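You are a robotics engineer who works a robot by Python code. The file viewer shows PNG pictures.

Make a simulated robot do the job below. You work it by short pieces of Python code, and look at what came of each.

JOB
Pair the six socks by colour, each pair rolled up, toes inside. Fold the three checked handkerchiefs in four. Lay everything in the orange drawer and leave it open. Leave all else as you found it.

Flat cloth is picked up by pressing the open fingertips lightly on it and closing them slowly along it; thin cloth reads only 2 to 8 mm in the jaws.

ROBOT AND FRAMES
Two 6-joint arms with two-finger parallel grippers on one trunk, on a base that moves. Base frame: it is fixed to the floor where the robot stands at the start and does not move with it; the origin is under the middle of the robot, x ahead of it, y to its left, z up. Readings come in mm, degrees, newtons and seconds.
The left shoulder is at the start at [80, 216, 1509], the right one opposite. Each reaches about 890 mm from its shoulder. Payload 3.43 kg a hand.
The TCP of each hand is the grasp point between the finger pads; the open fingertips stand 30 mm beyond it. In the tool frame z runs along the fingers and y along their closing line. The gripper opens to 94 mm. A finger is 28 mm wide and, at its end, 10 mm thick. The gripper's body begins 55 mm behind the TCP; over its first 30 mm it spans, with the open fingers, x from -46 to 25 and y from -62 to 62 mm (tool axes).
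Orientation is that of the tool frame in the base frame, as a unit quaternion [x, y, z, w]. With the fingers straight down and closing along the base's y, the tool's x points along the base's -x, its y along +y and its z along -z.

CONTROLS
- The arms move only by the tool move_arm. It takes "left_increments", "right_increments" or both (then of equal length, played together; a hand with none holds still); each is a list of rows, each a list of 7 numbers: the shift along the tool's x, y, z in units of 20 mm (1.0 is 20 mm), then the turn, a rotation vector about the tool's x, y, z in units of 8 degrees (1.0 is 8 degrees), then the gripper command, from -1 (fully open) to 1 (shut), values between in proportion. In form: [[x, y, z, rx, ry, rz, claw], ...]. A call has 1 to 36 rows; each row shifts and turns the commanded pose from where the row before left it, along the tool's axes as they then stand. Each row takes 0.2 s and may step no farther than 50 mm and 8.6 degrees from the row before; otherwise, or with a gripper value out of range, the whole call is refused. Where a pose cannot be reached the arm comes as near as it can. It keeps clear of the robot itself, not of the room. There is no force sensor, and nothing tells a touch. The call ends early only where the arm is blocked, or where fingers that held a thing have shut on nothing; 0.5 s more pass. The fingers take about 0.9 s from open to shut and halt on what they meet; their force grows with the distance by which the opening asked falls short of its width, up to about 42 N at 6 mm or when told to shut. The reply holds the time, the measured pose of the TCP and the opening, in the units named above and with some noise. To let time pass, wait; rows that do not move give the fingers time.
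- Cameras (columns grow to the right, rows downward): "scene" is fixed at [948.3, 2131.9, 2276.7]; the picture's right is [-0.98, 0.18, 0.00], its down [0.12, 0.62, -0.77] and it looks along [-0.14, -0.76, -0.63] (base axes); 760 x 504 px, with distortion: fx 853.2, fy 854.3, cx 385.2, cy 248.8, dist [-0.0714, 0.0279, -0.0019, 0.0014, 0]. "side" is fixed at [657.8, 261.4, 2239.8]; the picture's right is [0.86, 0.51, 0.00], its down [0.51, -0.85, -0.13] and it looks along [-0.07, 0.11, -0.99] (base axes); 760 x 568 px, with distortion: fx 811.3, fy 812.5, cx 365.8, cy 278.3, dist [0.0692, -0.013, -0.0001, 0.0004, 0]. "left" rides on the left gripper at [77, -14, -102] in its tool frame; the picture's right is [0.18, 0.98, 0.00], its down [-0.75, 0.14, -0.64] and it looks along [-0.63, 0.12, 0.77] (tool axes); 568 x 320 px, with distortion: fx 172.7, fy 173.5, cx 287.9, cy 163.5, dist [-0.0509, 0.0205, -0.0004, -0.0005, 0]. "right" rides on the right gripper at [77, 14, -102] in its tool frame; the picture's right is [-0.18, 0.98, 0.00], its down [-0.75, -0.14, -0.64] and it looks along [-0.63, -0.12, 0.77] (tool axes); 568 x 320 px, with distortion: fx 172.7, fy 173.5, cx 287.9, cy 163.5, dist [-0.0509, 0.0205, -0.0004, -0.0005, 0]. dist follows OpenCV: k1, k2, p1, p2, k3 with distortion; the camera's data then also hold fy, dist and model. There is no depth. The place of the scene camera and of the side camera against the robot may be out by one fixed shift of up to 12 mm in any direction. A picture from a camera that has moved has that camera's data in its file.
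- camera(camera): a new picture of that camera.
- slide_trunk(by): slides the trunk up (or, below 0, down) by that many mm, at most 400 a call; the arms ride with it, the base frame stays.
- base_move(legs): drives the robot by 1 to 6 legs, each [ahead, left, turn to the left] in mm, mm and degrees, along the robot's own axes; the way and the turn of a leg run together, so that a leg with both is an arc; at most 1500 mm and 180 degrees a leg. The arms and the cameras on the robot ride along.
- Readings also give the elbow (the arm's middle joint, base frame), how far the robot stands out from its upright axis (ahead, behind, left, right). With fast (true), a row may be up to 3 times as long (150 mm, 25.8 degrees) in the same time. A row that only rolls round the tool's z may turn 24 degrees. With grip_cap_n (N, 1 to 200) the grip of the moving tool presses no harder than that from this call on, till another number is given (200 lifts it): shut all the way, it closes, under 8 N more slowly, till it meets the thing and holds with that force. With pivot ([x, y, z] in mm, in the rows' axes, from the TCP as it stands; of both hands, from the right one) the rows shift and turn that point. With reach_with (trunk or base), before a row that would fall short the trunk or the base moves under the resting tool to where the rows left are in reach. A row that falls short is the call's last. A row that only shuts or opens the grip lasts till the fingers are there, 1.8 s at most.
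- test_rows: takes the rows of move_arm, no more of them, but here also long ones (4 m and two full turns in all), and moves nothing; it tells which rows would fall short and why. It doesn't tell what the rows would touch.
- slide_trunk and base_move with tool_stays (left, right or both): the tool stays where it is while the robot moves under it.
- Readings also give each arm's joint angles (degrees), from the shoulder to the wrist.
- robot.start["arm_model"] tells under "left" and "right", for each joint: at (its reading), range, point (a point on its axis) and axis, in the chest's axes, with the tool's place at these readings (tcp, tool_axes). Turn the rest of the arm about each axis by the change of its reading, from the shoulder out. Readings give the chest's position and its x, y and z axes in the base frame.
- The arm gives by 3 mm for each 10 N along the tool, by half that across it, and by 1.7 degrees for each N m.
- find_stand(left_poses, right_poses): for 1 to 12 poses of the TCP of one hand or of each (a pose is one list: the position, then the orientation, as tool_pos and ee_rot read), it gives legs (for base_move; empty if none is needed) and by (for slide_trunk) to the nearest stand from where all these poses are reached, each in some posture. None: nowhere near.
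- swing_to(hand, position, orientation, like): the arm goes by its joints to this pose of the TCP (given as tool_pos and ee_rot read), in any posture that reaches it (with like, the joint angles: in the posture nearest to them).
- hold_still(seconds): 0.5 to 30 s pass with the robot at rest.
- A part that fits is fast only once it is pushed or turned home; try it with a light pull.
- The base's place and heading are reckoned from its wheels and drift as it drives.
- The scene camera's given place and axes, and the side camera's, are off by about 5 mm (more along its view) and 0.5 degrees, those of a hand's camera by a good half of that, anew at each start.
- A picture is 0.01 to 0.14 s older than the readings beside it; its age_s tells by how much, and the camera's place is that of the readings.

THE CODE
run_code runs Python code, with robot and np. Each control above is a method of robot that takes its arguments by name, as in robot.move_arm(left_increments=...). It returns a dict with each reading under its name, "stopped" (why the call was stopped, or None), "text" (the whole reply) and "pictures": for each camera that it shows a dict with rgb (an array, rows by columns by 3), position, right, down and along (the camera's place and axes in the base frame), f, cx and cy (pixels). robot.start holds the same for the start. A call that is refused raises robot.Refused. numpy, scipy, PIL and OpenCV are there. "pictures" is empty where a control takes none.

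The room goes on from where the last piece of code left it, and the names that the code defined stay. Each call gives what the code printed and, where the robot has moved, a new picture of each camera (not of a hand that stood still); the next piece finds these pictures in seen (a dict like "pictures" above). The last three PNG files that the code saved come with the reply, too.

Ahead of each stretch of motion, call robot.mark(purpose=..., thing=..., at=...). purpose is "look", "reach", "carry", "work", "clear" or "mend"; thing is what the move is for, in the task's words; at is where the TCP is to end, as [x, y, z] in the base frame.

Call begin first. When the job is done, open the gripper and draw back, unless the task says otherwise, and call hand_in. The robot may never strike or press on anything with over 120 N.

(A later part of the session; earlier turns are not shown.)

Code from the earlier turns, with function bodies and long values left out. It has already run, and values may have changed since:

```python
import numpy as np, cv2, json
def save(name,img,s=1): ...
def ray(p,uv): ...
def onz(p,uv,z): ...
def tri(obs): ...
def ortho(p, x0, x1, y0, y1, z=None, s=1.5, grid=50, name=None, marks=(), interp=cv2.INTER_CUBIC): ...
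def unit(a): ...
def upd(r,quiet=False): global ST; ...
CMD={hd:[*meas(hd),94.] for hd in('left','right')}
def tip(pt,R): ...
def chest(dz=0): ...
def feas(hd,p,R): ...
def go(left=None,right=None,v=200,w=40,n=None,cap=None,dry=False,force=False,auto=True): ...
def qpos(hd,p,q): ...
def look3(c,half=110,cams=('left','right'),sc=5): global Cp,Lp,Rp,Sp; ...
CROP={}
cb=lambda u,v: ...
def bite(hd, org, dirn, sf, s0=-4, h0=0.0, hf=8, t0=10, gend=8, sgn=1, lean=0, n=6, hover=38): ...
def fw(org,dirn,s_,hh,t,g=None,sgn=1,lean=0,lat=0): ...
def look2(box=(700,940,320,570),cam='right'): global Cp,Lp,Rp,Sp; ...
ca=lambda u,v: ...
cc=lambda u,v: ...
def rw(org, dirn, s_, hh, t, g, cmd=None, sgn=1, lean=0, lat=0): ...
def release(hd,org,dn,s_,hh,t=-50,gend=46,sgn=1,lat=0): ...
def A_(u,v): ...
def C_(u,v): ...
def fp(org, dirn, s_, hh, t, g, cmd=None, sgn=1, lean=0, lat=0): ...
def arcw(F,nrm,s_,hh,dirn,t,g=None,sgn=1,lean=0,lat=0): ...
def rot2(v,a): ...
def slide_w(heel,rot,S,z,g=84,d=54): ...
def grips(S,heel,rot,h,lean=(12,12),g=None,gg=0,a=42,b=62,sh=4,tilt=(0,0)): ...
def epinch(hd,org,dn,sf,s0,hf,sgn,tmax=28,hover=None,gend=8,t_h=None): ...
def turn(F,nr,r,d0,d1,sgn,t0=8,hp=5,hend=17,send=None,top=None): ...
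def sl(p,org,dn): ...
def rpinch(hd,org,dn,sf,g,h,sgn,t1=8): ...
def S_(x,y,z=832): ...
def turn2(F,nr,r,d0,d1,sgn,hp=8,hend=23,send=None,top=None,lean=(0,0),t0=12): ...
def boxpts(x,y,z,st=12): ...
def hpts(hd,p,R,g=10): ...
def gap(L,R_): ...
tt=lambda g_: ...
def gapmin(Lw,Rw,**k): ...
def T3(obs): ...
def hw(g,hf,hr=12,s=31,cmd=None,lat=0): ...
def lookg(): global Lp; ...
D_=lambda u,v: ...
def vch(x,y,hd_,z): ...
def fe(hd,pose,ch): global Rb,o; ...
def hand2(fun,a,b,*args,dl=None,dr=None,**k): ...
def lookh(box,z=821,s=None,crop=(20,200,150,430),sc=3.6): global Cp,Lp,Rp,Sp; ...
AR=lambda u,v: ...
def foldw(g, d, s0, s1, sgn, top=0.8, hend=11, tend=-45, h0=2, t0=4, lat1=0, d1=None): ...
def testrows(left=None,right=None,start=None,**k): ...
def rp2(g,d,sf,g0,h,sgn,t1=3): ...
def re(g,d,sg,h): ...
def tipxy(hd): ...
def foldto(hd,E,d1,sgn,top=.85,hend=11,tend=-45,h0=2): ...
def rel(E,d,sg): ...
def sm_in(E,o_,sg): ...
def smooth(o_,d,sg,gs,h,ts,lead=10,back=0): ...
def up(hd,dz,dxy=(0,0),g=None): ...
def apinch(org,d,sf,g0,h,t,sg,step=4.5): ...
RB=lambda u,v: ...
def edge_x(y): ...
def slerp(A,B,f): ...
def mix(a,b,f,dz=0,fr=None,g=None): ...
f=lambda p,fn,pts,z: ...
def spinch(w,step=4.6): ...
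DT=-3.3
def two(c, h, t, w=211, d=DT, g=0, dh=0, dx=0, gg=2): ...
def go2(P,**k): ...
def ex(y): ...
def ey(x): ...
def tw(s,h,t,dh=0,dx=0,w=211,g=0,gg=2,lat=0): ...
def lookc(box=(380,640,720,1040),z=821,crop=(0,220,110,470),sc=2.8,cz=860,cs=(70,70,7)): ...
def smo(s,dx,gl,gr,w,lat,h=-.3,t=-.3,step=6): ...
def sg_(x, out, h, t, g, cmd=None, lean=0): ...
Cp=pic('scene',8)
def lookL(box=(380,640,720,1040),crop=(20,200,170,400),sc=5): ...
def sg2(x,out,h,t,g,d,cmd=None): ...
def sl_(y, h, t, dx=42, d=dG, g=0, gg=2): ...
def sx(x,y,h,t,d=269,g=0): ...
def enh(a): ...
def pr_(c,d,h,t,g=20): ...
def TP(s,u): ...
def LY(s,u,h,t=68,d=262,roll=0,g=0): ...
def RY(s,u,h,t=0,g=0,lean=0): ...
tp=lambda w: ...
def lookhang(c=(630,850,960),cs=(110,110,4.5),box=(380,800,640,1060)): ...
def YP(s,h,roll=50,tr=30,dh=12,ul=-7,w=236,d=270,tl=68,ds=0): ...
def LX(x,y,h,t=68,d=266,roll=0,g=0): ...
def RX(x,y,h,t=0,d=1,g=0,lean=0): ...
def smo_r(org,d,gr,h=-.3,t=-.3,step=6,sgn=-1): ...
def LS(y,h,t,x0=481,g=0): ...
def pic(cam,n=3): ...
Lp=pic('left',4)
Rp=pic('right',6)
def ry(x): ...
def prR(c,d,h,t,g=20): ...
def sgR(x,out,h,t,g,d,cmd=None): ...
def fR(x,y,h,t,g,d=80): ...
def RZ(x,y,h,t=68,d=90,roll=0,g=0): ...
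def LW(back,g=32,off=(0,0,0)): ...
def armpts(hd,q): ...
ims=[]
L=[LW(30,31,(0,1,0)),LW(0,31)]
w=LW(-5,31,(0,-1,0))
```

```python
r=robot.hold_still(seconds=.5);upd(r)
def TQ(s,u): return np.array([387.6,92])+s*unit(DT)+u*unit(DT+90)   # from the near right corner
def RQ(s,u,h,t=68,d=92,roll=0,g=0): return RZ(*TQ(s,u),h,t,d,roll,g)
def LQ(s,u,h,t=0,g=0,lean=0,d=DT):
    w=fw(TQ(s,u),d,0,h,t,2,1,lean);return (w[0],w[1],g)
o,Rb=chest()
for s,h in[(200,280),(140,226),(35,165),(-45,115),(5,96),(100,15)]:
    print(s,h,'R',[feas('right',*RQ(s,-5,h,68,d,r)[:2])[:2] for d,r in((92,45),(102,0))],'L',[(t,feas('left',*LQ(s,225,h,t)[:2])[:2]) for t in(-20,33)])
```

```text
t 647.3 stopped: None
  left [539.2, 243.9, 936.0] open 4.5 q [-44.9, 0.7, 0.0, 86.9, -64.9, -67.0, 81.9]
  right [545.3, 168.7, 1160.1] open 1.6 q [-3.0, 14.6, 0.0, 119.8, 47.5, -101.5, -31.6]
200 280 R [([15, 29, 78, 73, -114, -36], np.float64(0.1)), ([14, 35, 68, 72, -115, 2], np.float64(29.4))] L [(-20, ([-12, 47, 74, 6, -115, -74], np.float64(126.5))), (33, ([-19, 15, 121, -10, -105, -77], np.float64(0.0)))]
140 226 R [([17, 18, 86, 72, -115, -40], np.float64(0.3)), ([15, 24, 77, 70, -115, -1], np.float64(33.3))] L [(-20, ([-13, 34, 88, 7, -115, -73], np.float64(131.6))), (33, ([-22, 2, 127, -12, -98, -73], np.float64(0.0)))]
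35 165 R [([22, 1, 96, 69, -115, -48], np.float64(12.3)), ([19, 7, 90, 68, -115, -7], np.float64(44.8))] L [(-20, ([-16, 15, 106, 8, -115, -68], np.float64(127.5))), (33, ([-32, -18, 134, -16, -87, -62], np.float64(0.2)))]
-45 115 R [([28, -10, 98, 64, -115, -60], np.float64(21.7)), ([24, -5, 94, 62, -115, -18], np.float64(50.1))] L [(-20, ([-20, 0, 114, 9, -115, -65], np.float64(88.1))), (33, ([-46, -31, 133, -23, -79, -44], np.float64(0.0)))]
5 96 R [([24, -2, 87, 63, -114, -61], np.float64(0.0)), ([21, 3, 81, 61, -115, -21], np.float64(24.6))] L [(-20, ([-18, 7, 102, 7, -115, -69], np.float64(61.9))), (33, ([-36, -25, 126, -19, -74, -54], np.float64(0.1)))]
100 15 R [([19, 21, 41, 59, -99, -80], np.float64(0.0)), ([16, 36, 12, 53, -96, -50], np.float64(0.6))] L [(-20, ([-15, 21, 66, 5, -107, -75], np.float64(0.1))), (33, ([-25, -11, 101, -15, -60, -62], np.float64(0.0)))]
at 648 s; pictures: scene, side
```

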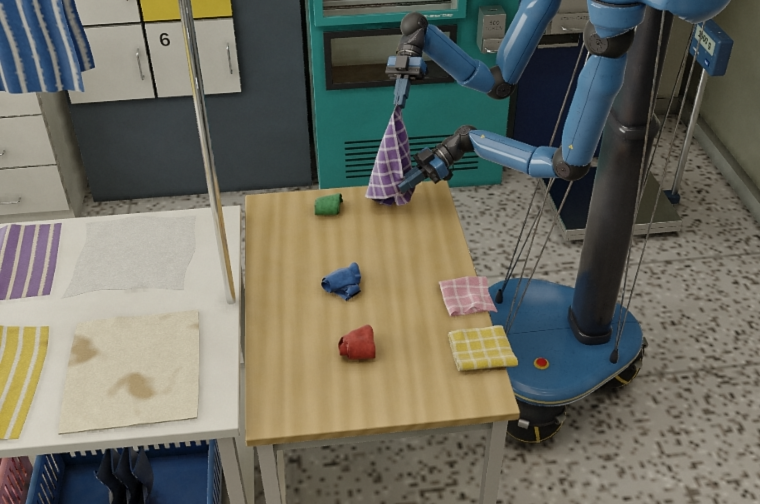

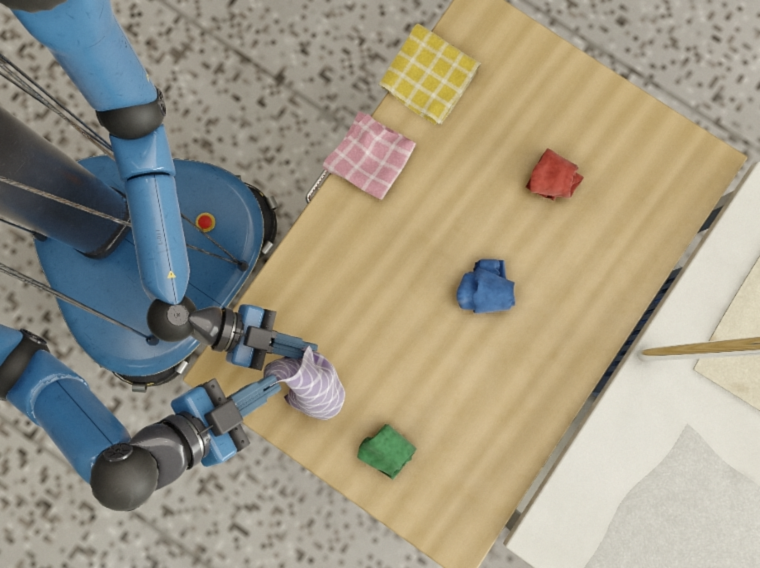

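```python
l0=tuple(CMD['left']);r0=tuple(CMD['right']);l1=LQ(200,216,268,34);r1=RQ(200,-4,276,66,86,45)
v0=tp(l0)-tp(r0);v1=tp(l1)-tp(r1);P=[]
for a,ar,al in((.25,.18,.25),(.5,.42,.55),(.75,.72,.82),(1,1,1)):
    v=v0/np.linalg.norm(v0)*(1-a)+v1/np.linalg.norm(v1)*a;v=v/np.linalg.norm(v)*(np.linalg.norm(v1) if a==1 else 216)
    tr=tp(r0)*(1-ar)+tp(r1)*ar;Rr=slerp(r0[1],r1[1],ar);Rl=slerp(l0[1],l1[1],al)
    P.append(((tip(tr+v,Rl),Rl,0),(tip(tr,Rr),Rr,0)));print((tr+v).round(),tr.round())
gm=gapmin([p[0] for p in P],[p[1] for p in P],n=[4,4,4,4]);print(gm);go2(P,n=[4,4,4,4],dry=True)
assert gm.min()>50
robot.mark(purpose='work',thing='purple checked handkerchief',at=P[-1][0][0].round().tolist())
go2(P,n=[4,4,4,4])
robot.hold_still(seconds=1.)
lookhang((590,200,960),(80,95,5.5),(420,760,20,380))
```

```text
[572. 283. 948.] [ 561.  170. 1132.]
[582. 312. 988.] [ 568.  142. 1122.]
[ 592.  313. 1041.] [ 578.  108. 1108.]
[ 600.  296. 1088.] [ 587.   76. 1096.]
[126. 122. 118. 117. 118. 121. 125. 130. 134. 138. 144. 152. 160. 167. 173. 178. 179.]
left rows 17 err 0.0@9 qmin [ -44.   -8.   89.  -63. -101.  -76.] qmax [-19.  14. 121. -10. -55.  74.] dq 12.0 elbowz 1068
right rows 17 err 0.2@2 qmin [  -2.   15.   85.   48. -111.  -32.] qmax [  16.   25.  119.   71. -102.  -31.] dq 3.0 elbowz 1091
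left rows 17 err 0.0@9 qmin [ -44.   -8.   89.  -63. -101.  -76.] qmax [-19.  14. 121. -10. -55.  74.] dq 12.0 elbowz 1068
right rows 17 err 0.2@2 qmin [  -2.   15.   85.   48. -111.  -32.] qmax [  16.   25.  119.   71. -102.  -31.] dq 3.0 elbowz 1091
  left t 652.1 [ 583.1  299.3 1113.5] dev [0.1 2.2 0.6] rot 0.3 open 4.3 q [ -20.   14.  120.  -11. -102.  -76.] chest z 1431.6
  right t 652.1 [ 585.2   49.3 1110.2] dev [0.1 0.1 2. ] rot 0.4 open 1.6 q [  16.   25.   85.   71. -111.  -31.] chest z 1431.6
at 658 s; pictures: scene, right, left, side, a.png, b.png, c.png
```

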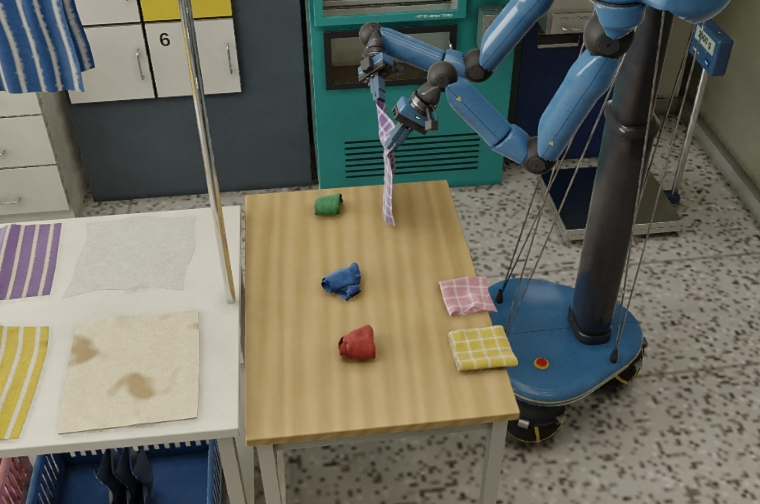

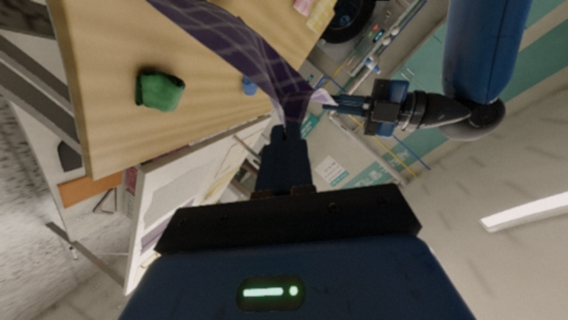

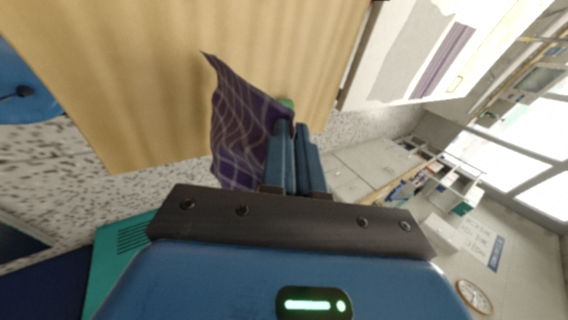

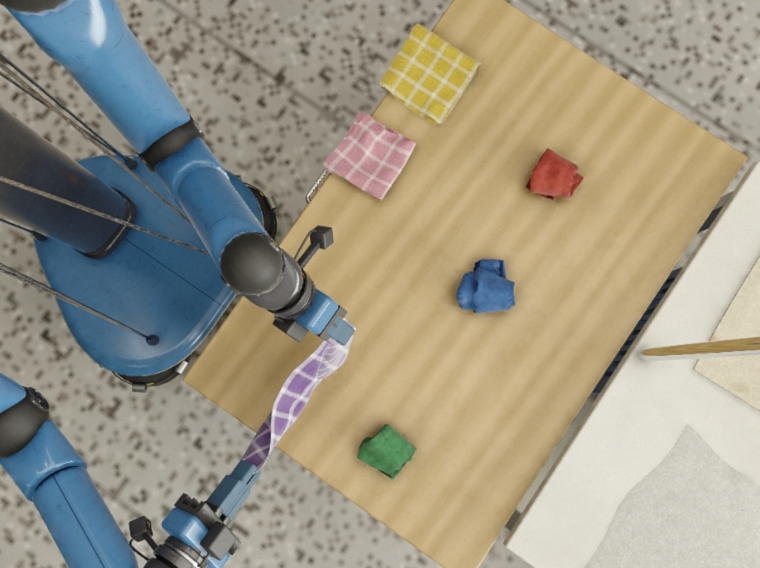

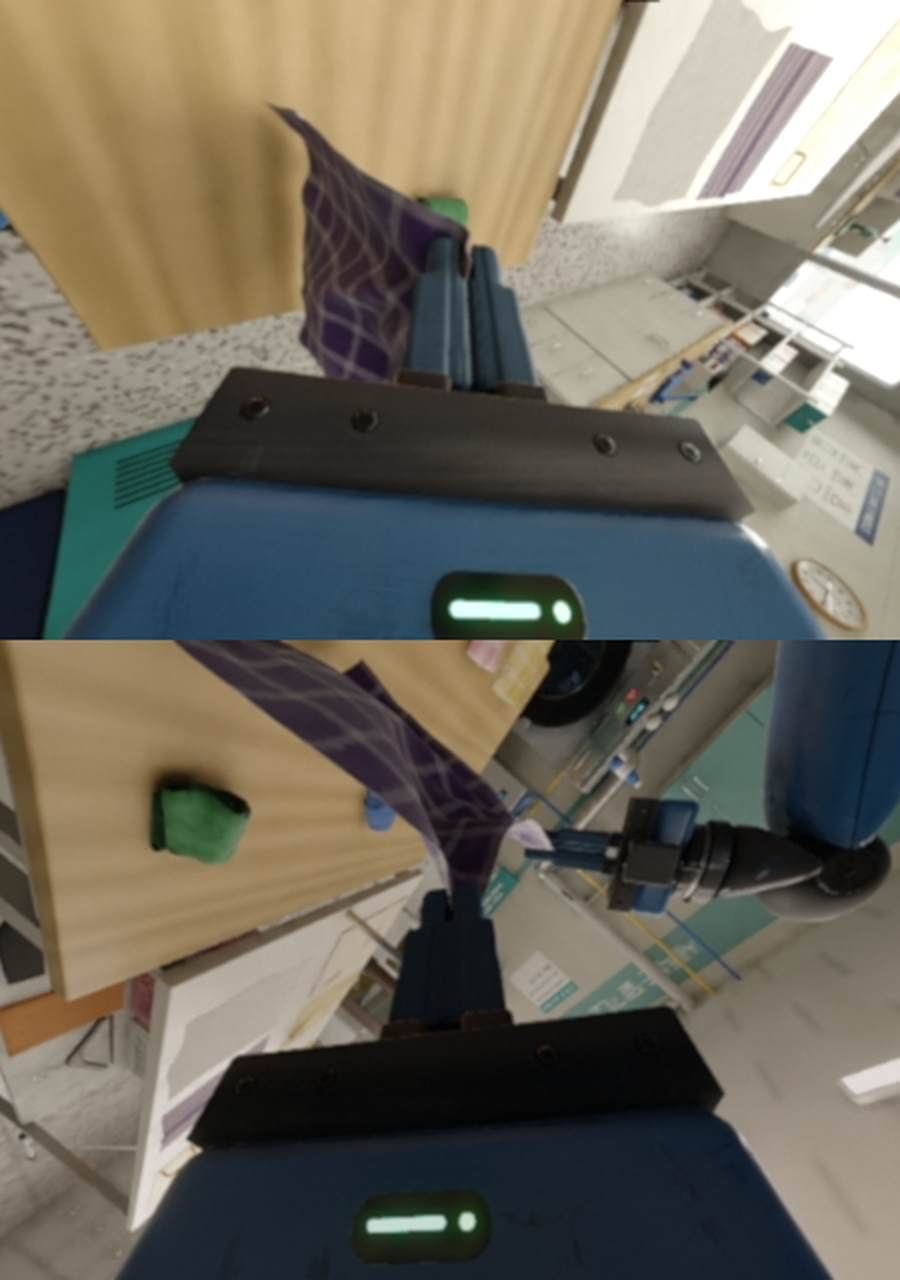

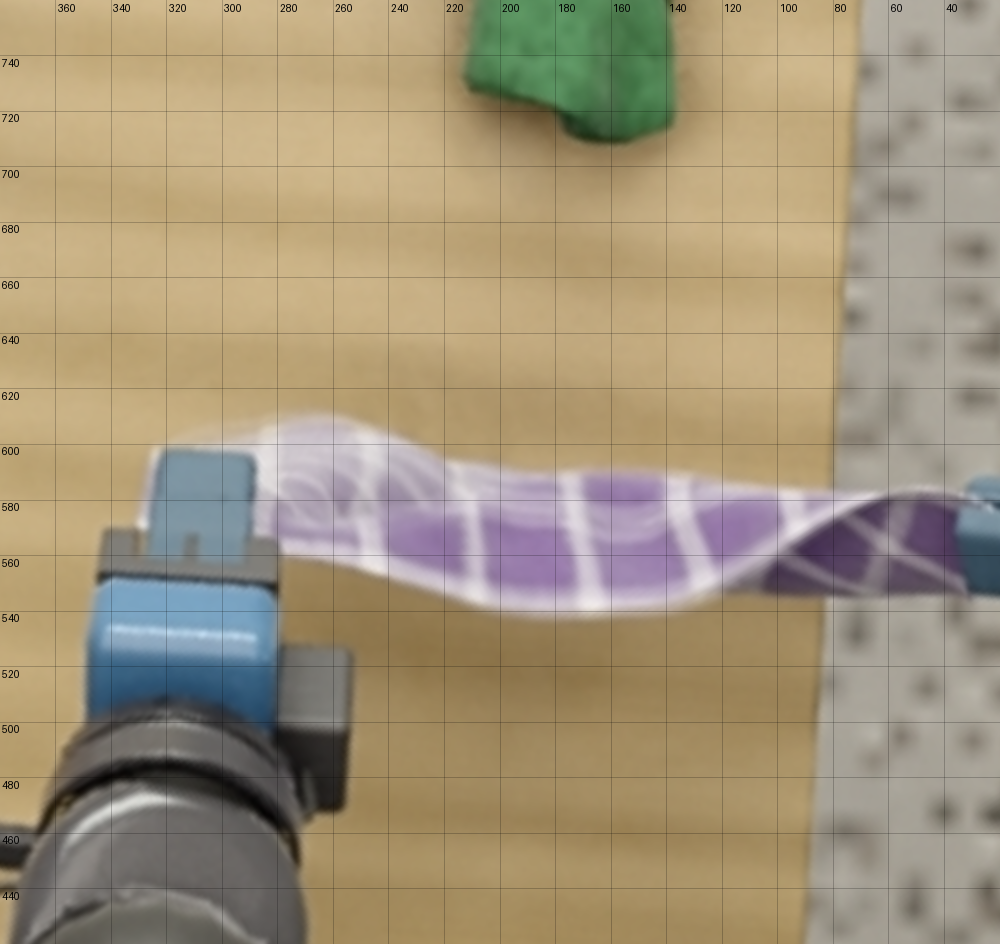

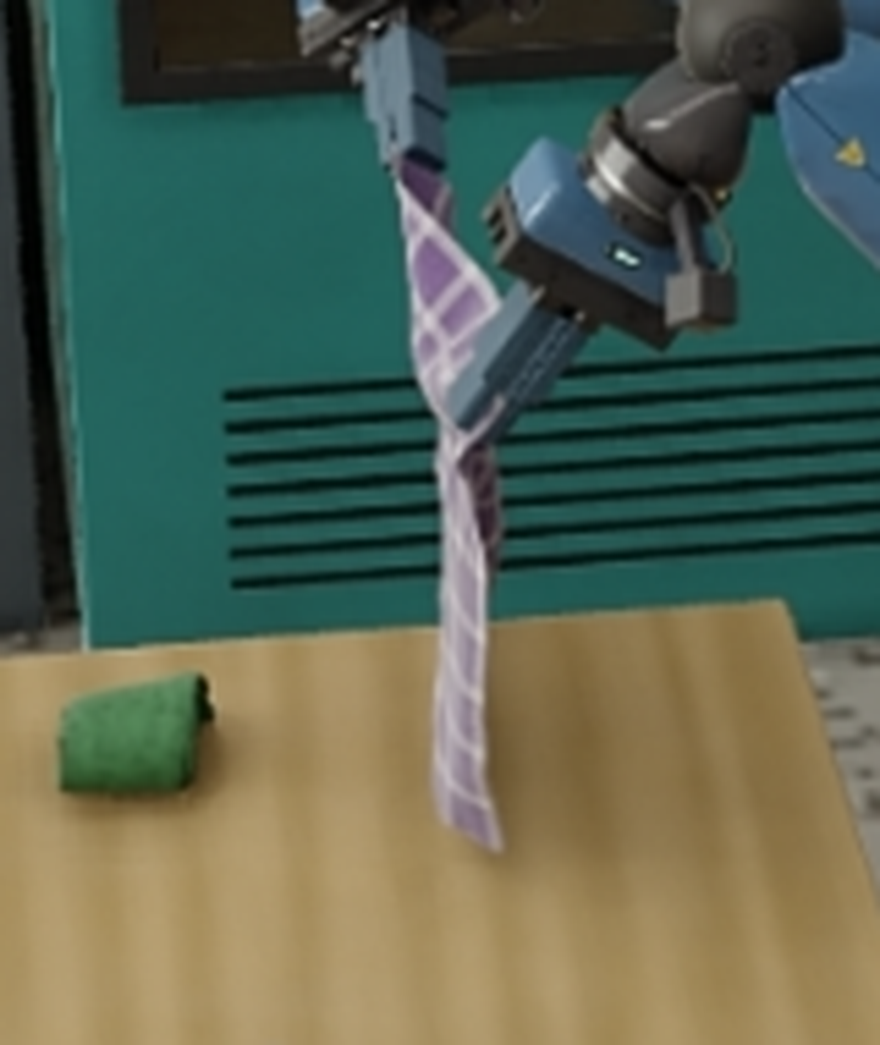

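```python
print(tri([(Lp,A_(268,105)),(Rp,AR(360,662)),(Cp,C_(500,850))]))
print(tri([(Lp,A_(268,105)),(Rp,AR(360,662))]))
v=ray(Lp,A_(301,342));print([onz(Lp,A_(301,342),z).round().tolist() for z in(830,840,850)])
save('a.png',enh(Lp['rgb'][30:200,170:350]),5.5)
save('b.png',enh(Rp['rgb'][0:150,130:400]),4.2)
```

```text
(array([580.6, 311. , 842.1]), [np.float64(2.5), np.float64(2.8), np.float64(3.4)])
(array([578.6, 309.4, 845.7]), [np.float64(0.4), np.float64(0.4)])
[[569.0, 37.0, 830.0], [567.0, 46.0, 840.0], [566.0, 56.0, 850.0]]
at 658 s; pictures: a.png, b.png
```

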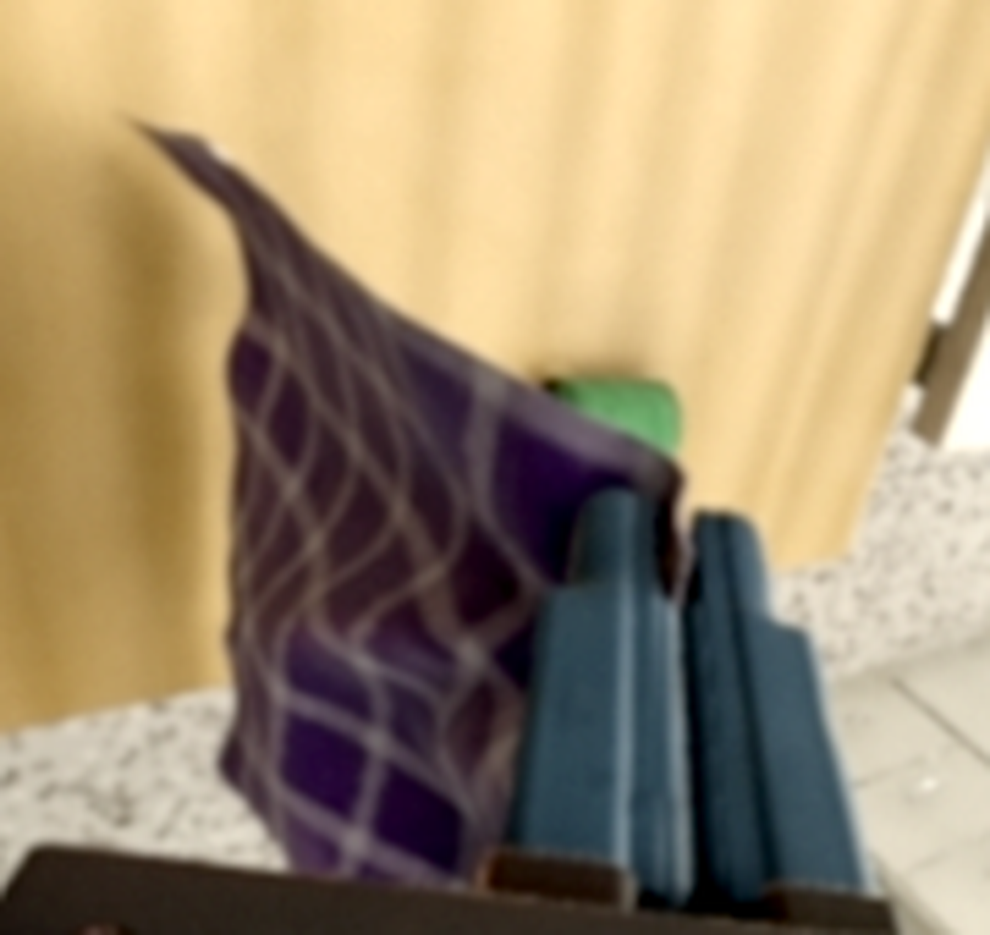

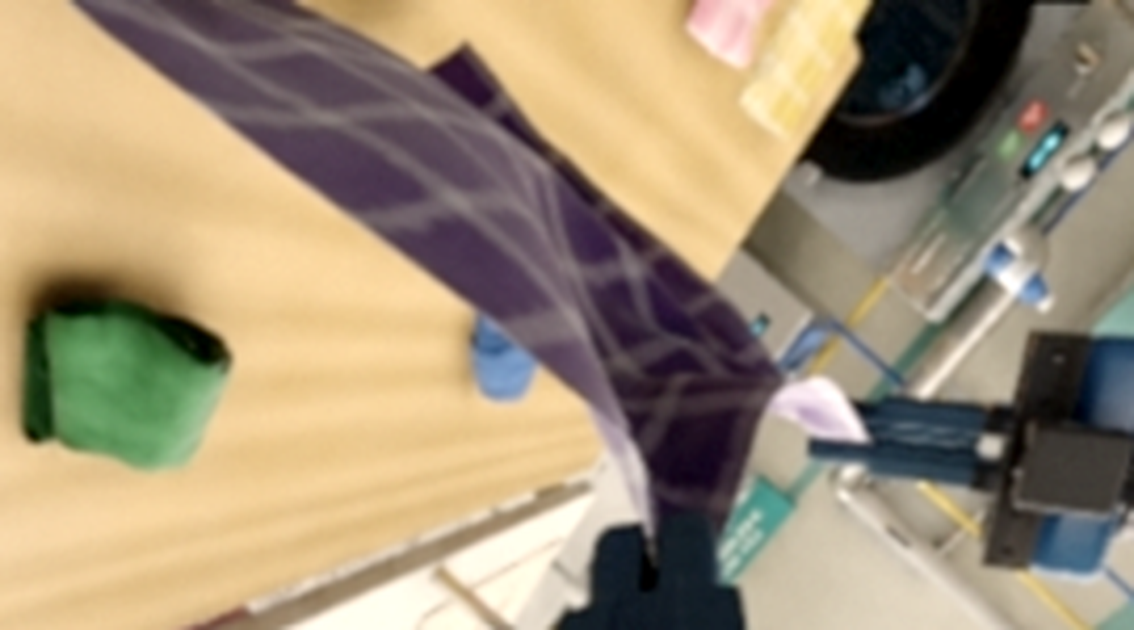

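```python
def QP(s,h,roll=50,tl=30,dh=7,ur=-1,w=227,d=84,tr=67,ds=0): return (LQ(s+ds,ur+w,h-dh,tl),RQ(s,ur,h,tr,d,roll))
P=[QP(196,268,48,34),QP(180,248,52,34),QP(140,228,55,33),QP(85,202,55,32),QP(35,168,55,28),QP(-2,141,50,24)]
n=[2,1,2,3,3,3]
gm=gapmin([p[0] for p in P],[p[1] for p in P],n=n);print(gm.min())
robot.mark(purpose='work',thing='purple checked handkerchief',at=P[-1][1][0].round().tolist())
go2(P,n=n)
lookhang((470,190,870),(70,70,7),(300,640,20,360))
```

```text
182.0
left rows 14 err 0.1@1 qmin [ -32.  -19.  120.  -13. -101.  -77.] qmax [-19.  13. 133. -10. -92. -61.] dq 4.0 elbowz 1068
right rows 14 err 0.1@1 qmin [  16.   -9.   85.   67. -112.  -56.] qmax [  26.   24.  103.   71. -108.  -33.] dq 6.0 elbowz 1067
  left t 662.0 [386.8 320.1 981.4] dev [ 0.4  1.7 -0. ] rot 0.4 open 4.3 q [-32. -19. 133. -12. -92. -61.] chest z 1431.6
  right t 662.0 [382.4  64.1 974.8] dev [-0.3  0.4  2.1] rot 0.3 open 1.6 q [  26.   -9.  104.   67. -112.  -55.] chest z 1431.6
at 667 s; pictures: scene, right, left, side, a.png, b.png, c.png
```

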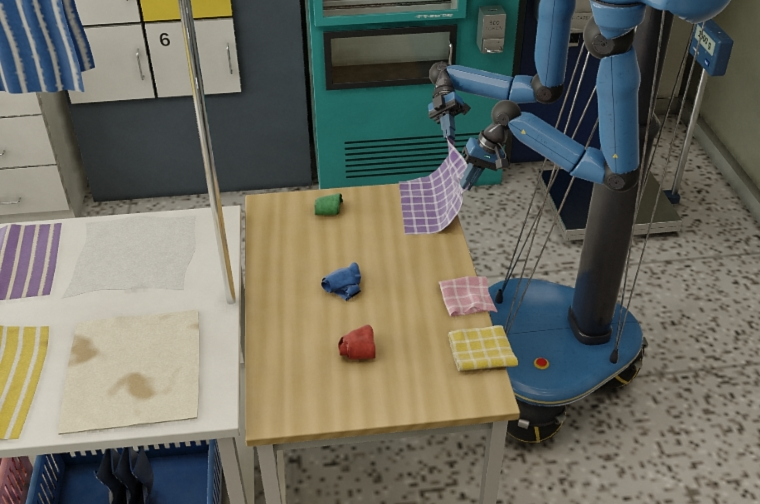

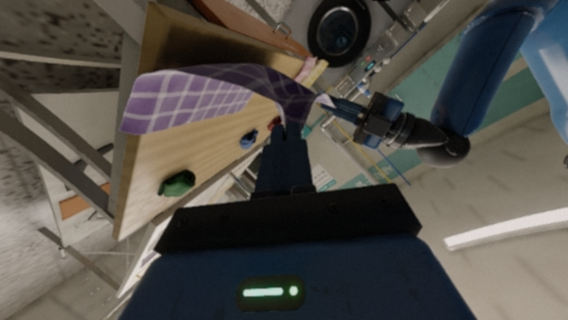

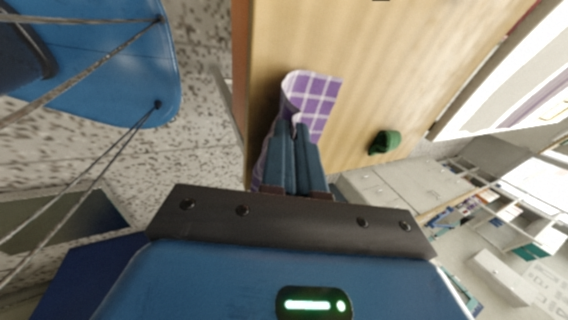

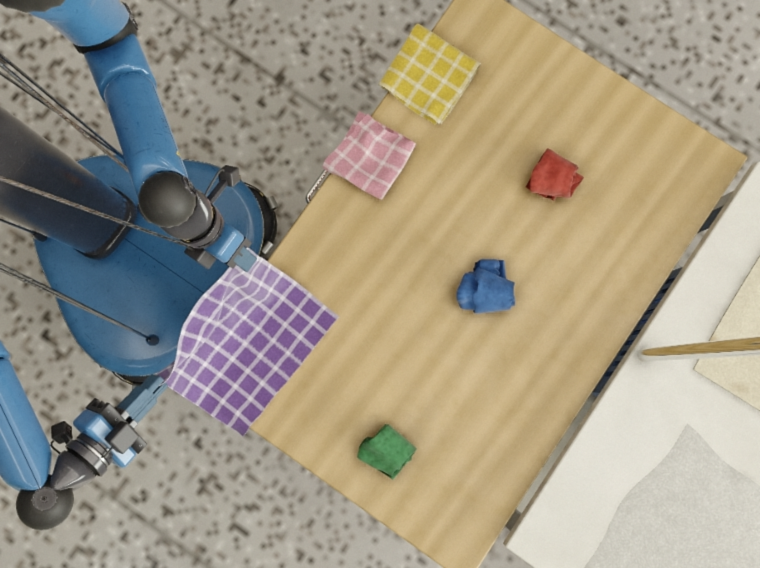

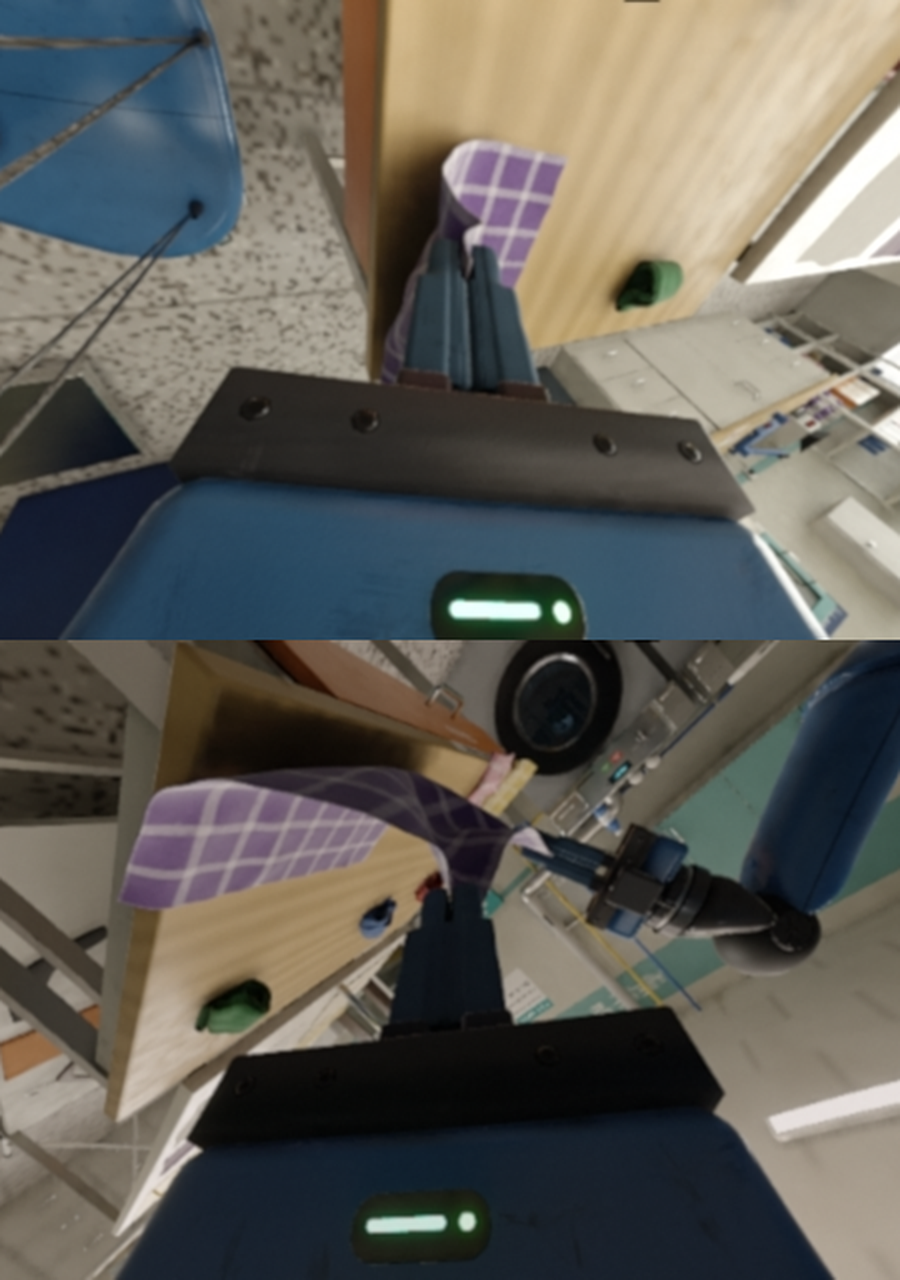

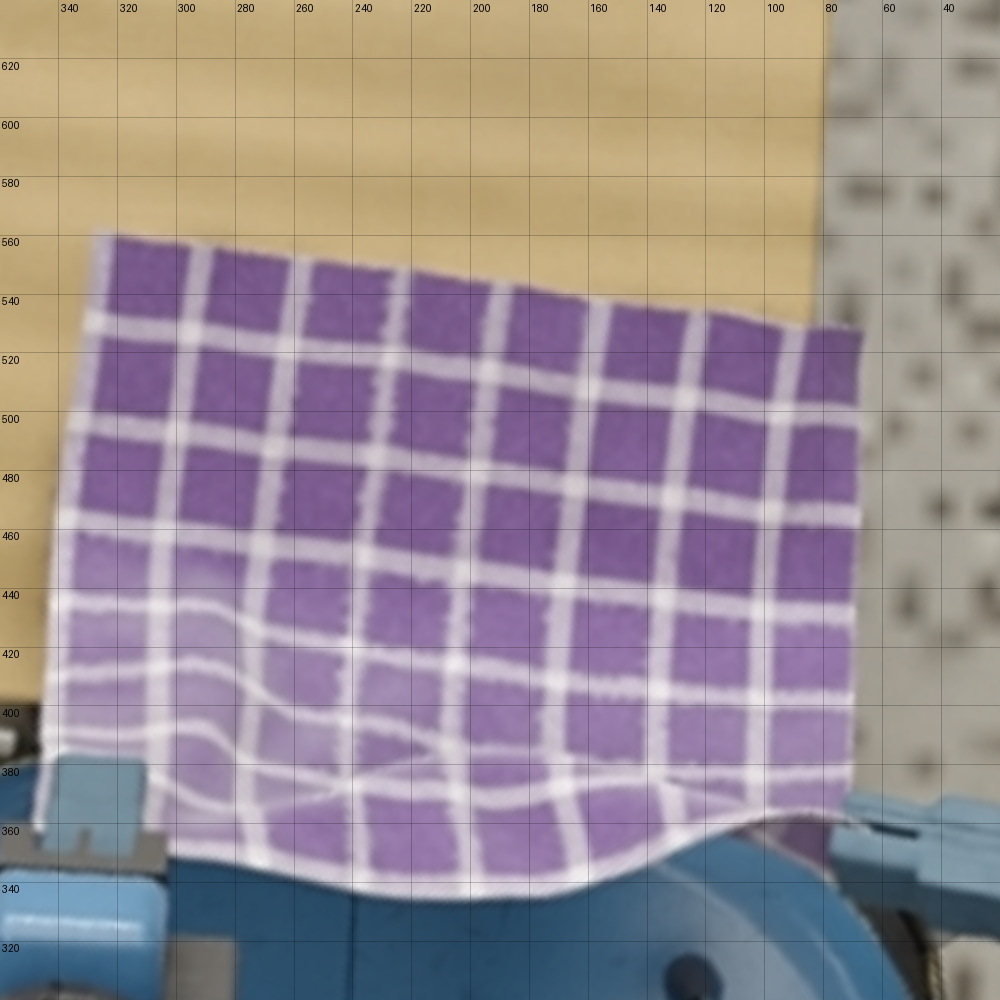

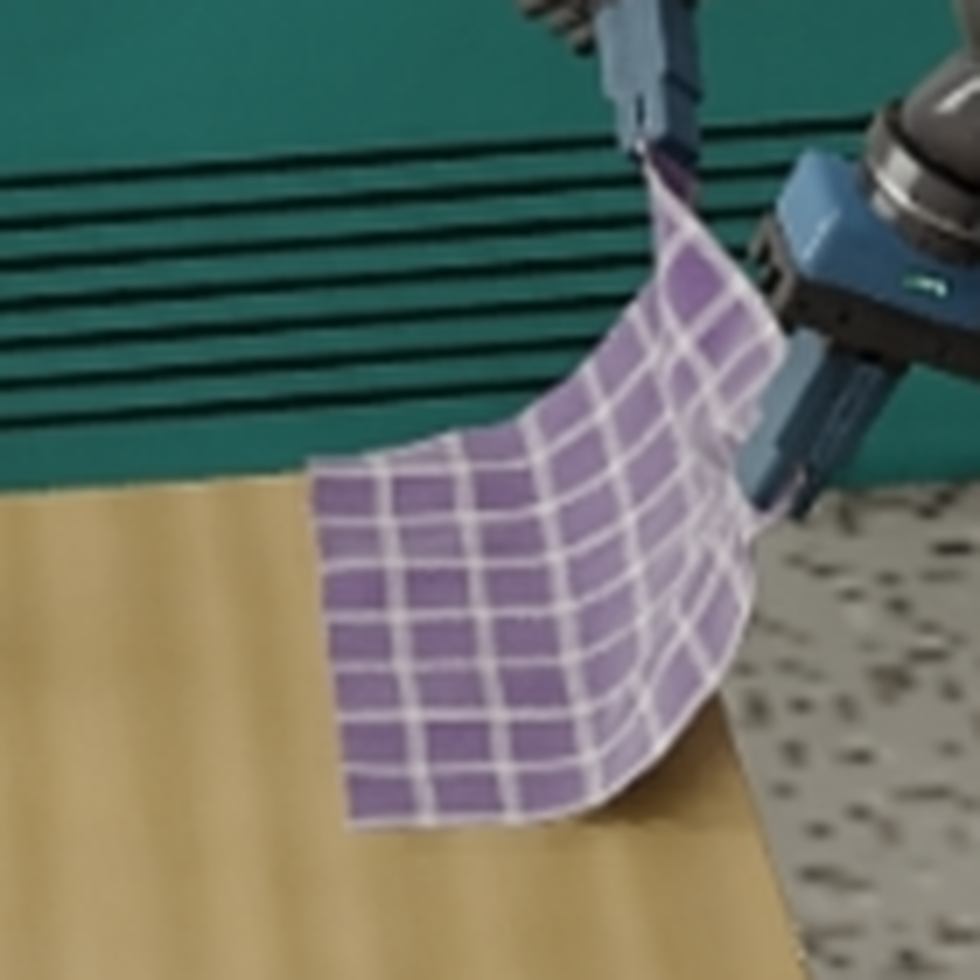

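```python
P=[QP(-27,134,45,22,2,ds=-5),QP(-49,127,35,18,-2,ds=-10),QP(-38,118,25,12,-2,ds=-8,d=85),QP(5,98,14,3,0,ds=-2,d=87)]
n=[2,2,2,3]
gm=gapmin([p[0] for p in P],[p[1] for p in P],n=n);print(gm.min())
robot.mark(purpose='work',thing='purple checked handkerchief',at=P[-1][1][0].round().tolist())
go2(P,n=n)
lookhang((450,190,860),(60,60,8),(300,640,20,360))
```

```text
186.0
right extra lean max 18.0 end 0.0
left rows 10 err 0.3@4 qmin [ -37.  -24.  119.  -12. -109.  -68.] qmax [-23.  -7. 136.  -1. -93. -56.] dq 5.0 elbowz 1068
right rows 10 err 0.2@5 qmin [  24.  -16.   92.   64. -113.  -68.] qmax [  34.   -5.  103.   71. -110.  -28.] dq 7.0 elbowz 1067
  left t 670.4 [402.8 319.7 947.5] dev [ 0.8  2.2 -0.5] rot 0.5 open 4.3 q [ -23.   -7.  119.   -1. -109.  -68.] chest z 1431.6
  right t 670.4 [391.2  63.4 931.8] dev [0.1 0.3 2.1] rot 0.2 open 1.6 q [  24.   -6.   92.   64. -111.  -27.] chest z 1431.6
at 675 s; pictures: scene, right, left, side, a.png, b.png, c.png
```

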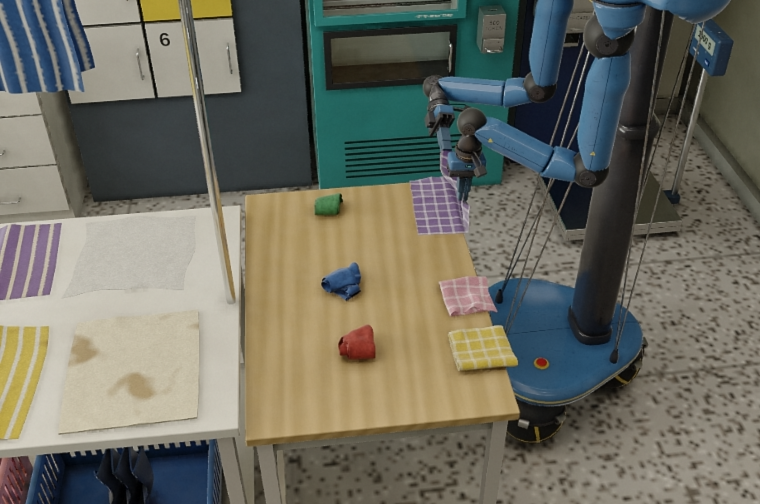

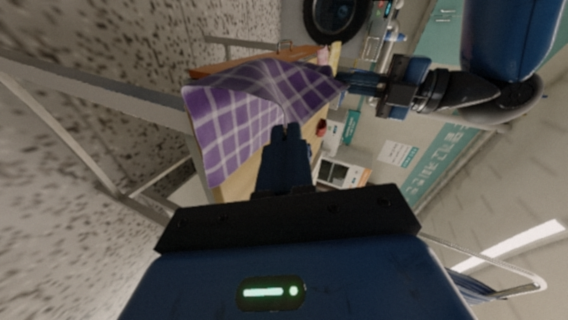

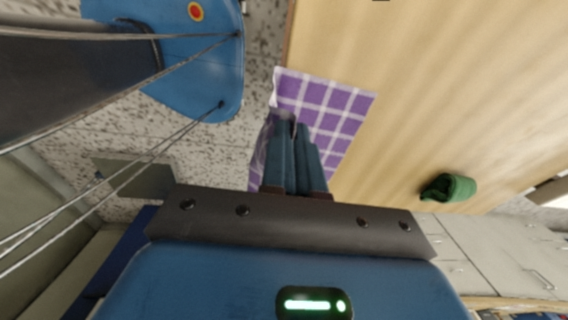

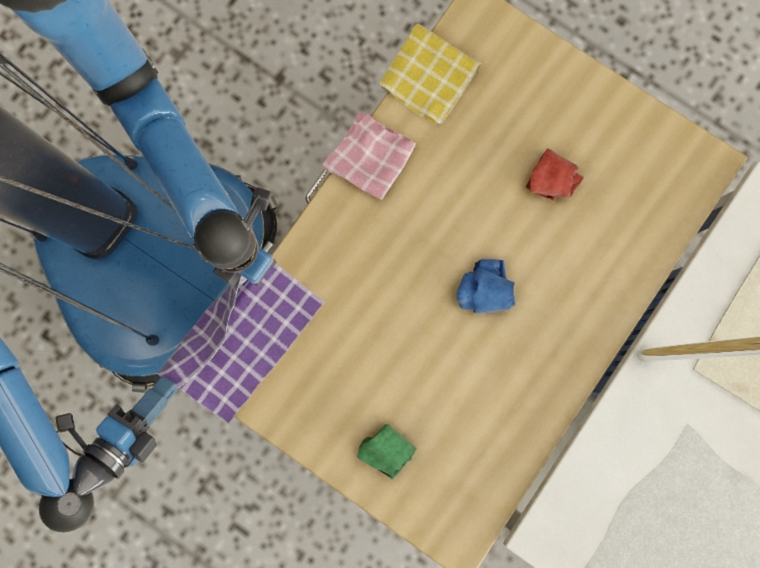

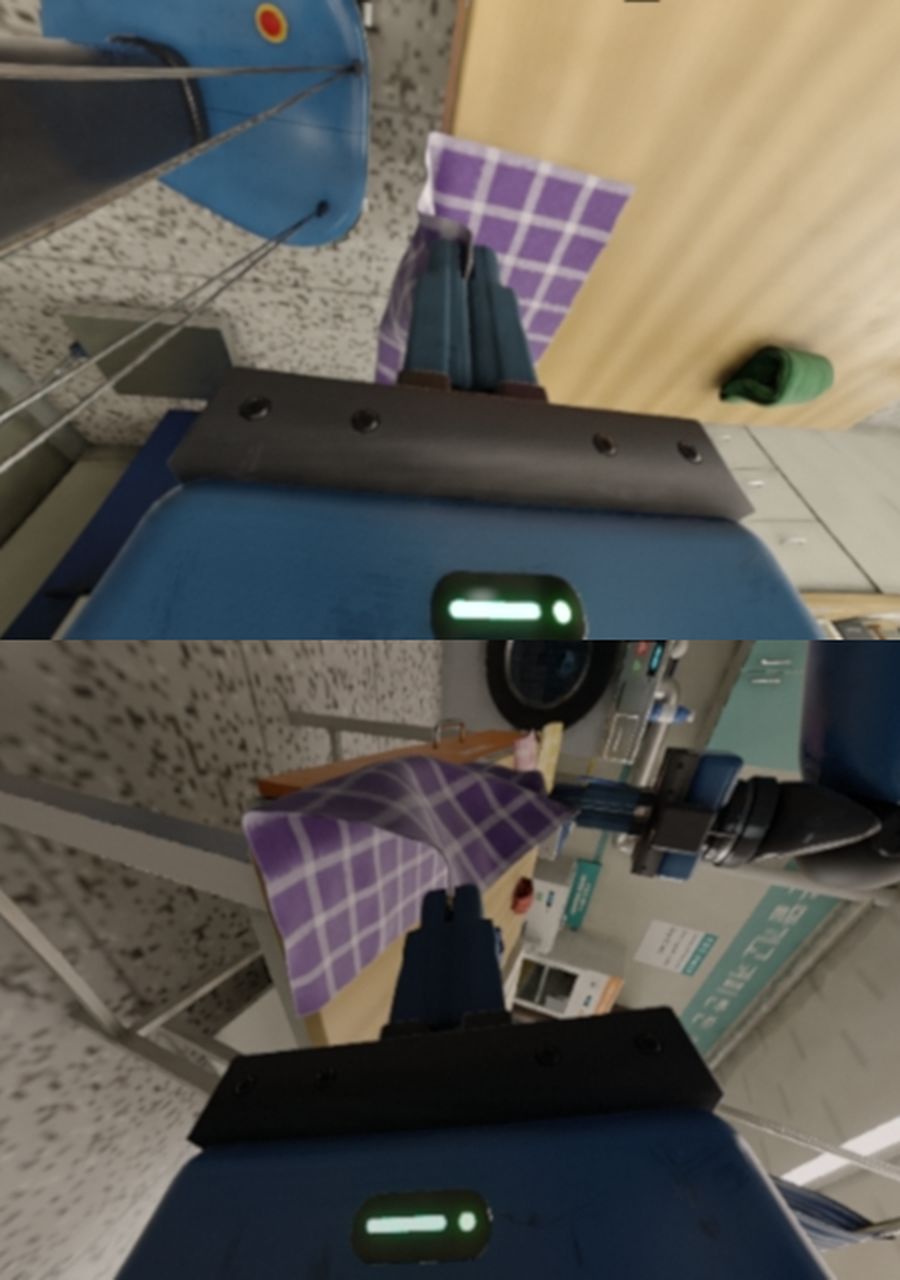

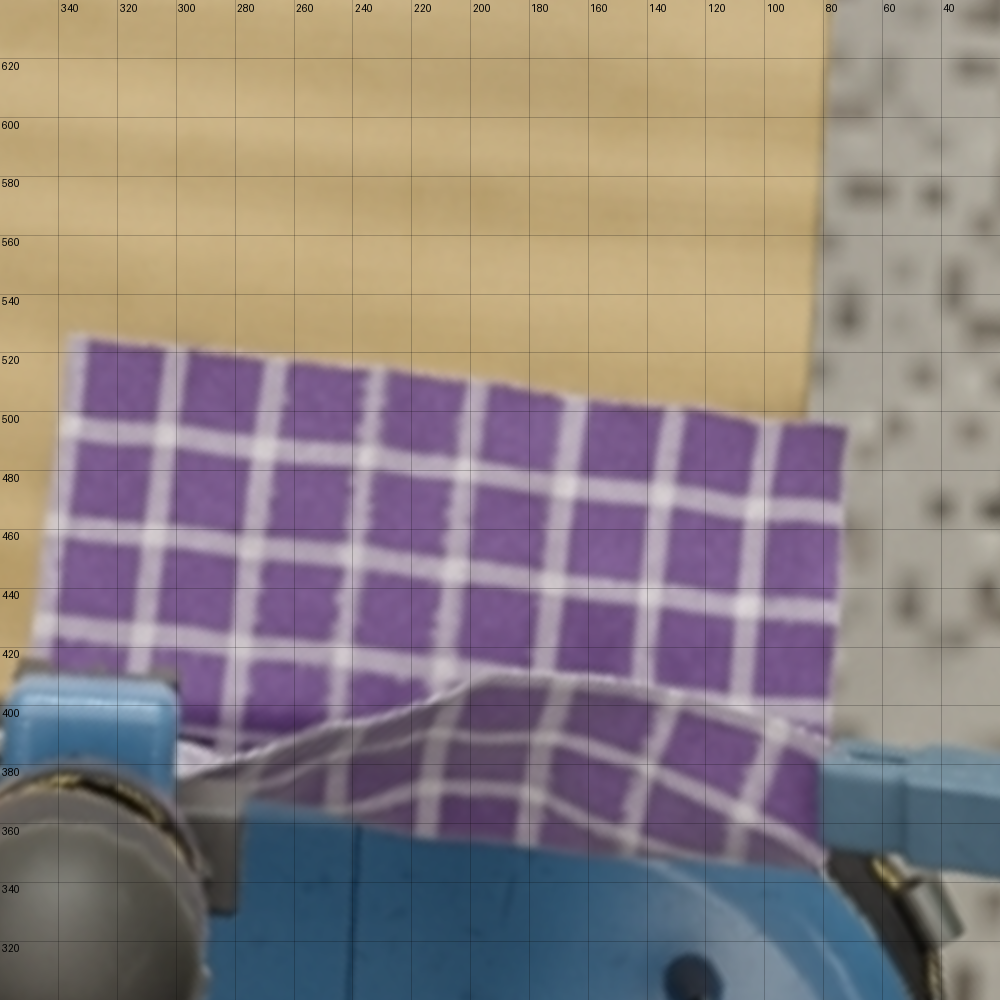

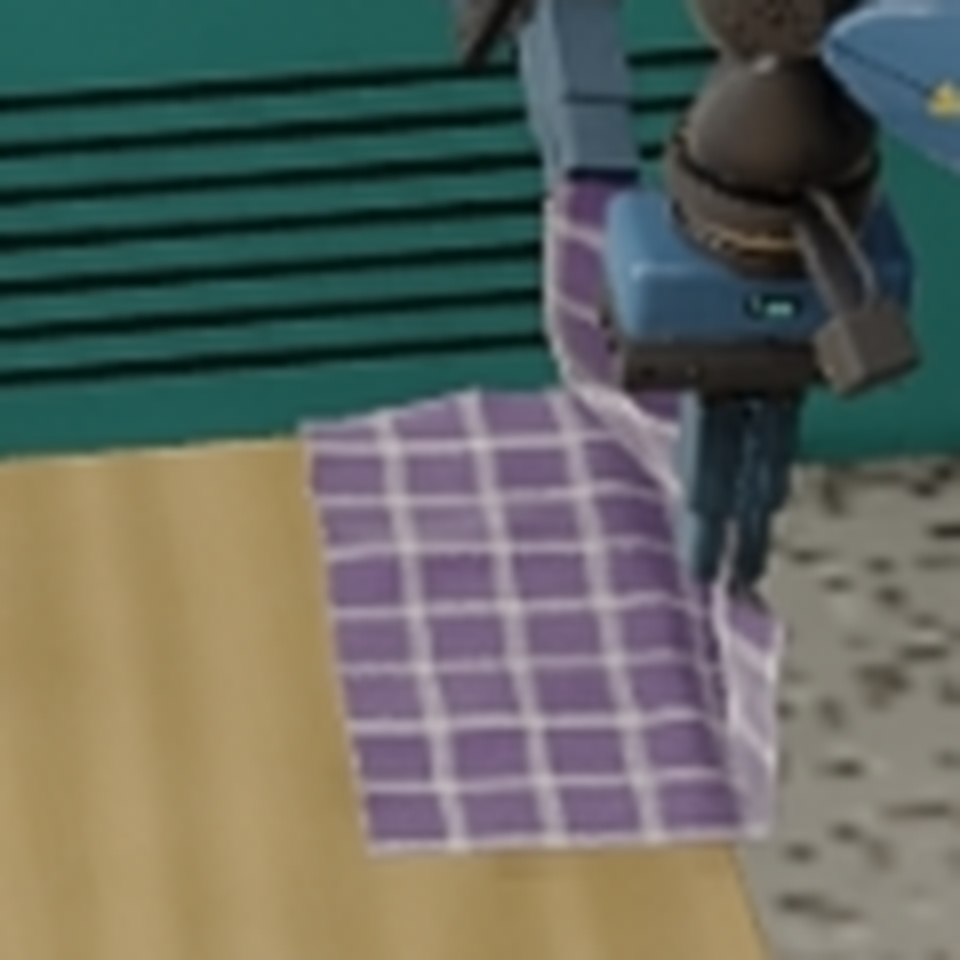

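```python
def LXq(x,y,h,t=0,d=-6.9,g=0,lean=0):
    w=fw((x,y),d,0,h,t,2,1,lean);return (w[0],w[1],g)
P=[(LXq(457,322,72,-6,-5,0,-3),RZ(438,90,72,65,89,8)),(LXq(491,322,42,-14,-6.5,0,-6),RZ(470,89,42,64,92,3)),(LXq(504,322,16,-18,-6.9,0,-7),RZ(484,88,18,63,94,0))]
print([round(np.linalg.norm(tp(a)-tp(b))) for a,b in P])
robot.mark(purpose='work',thing='purple checked handkerchief',at=P[-1][1][0].round().tolist())
go2(P,n=[3,3,3])
lookc((340,600,40,360),crop=(0,200,150,430),sc=3.4,cz=840,cs=(55,55,9))
```

```text
[233, 234, 235]
left rows 9 err 0.3@8 qmin [ -22.   -4.   67.   -3. -112.  -78.] qmax [ -17.   21.  115.   -1. -107.  -69.] dq 7.0 elbowz 1068
right rows 9 err 0.2@0 qmin [  17.   -4.   51.   56. -110.  -30.] qmax [ 23.  17.  90.  63. -99. -25.] dq 5.0 elbowz 1068
  left t 678.1 [513.8 318.7 864.9] dev [1.1 1.4 0.6] rot 0.2 open 4.2 q [ -17.   21.   67.   -3. -107.  -79.] chest z 1431.6
  right t 678.1 [485.7  61.7 853. ] dev [-0.2  0.4  1.4] rot 0.3 open 1.6 q [  16.   17.   52.   56. -100.  -30.] chest z 1431.6
at 683 s; pictures: scene, right, left, side, a.png, b.png, c.png
```

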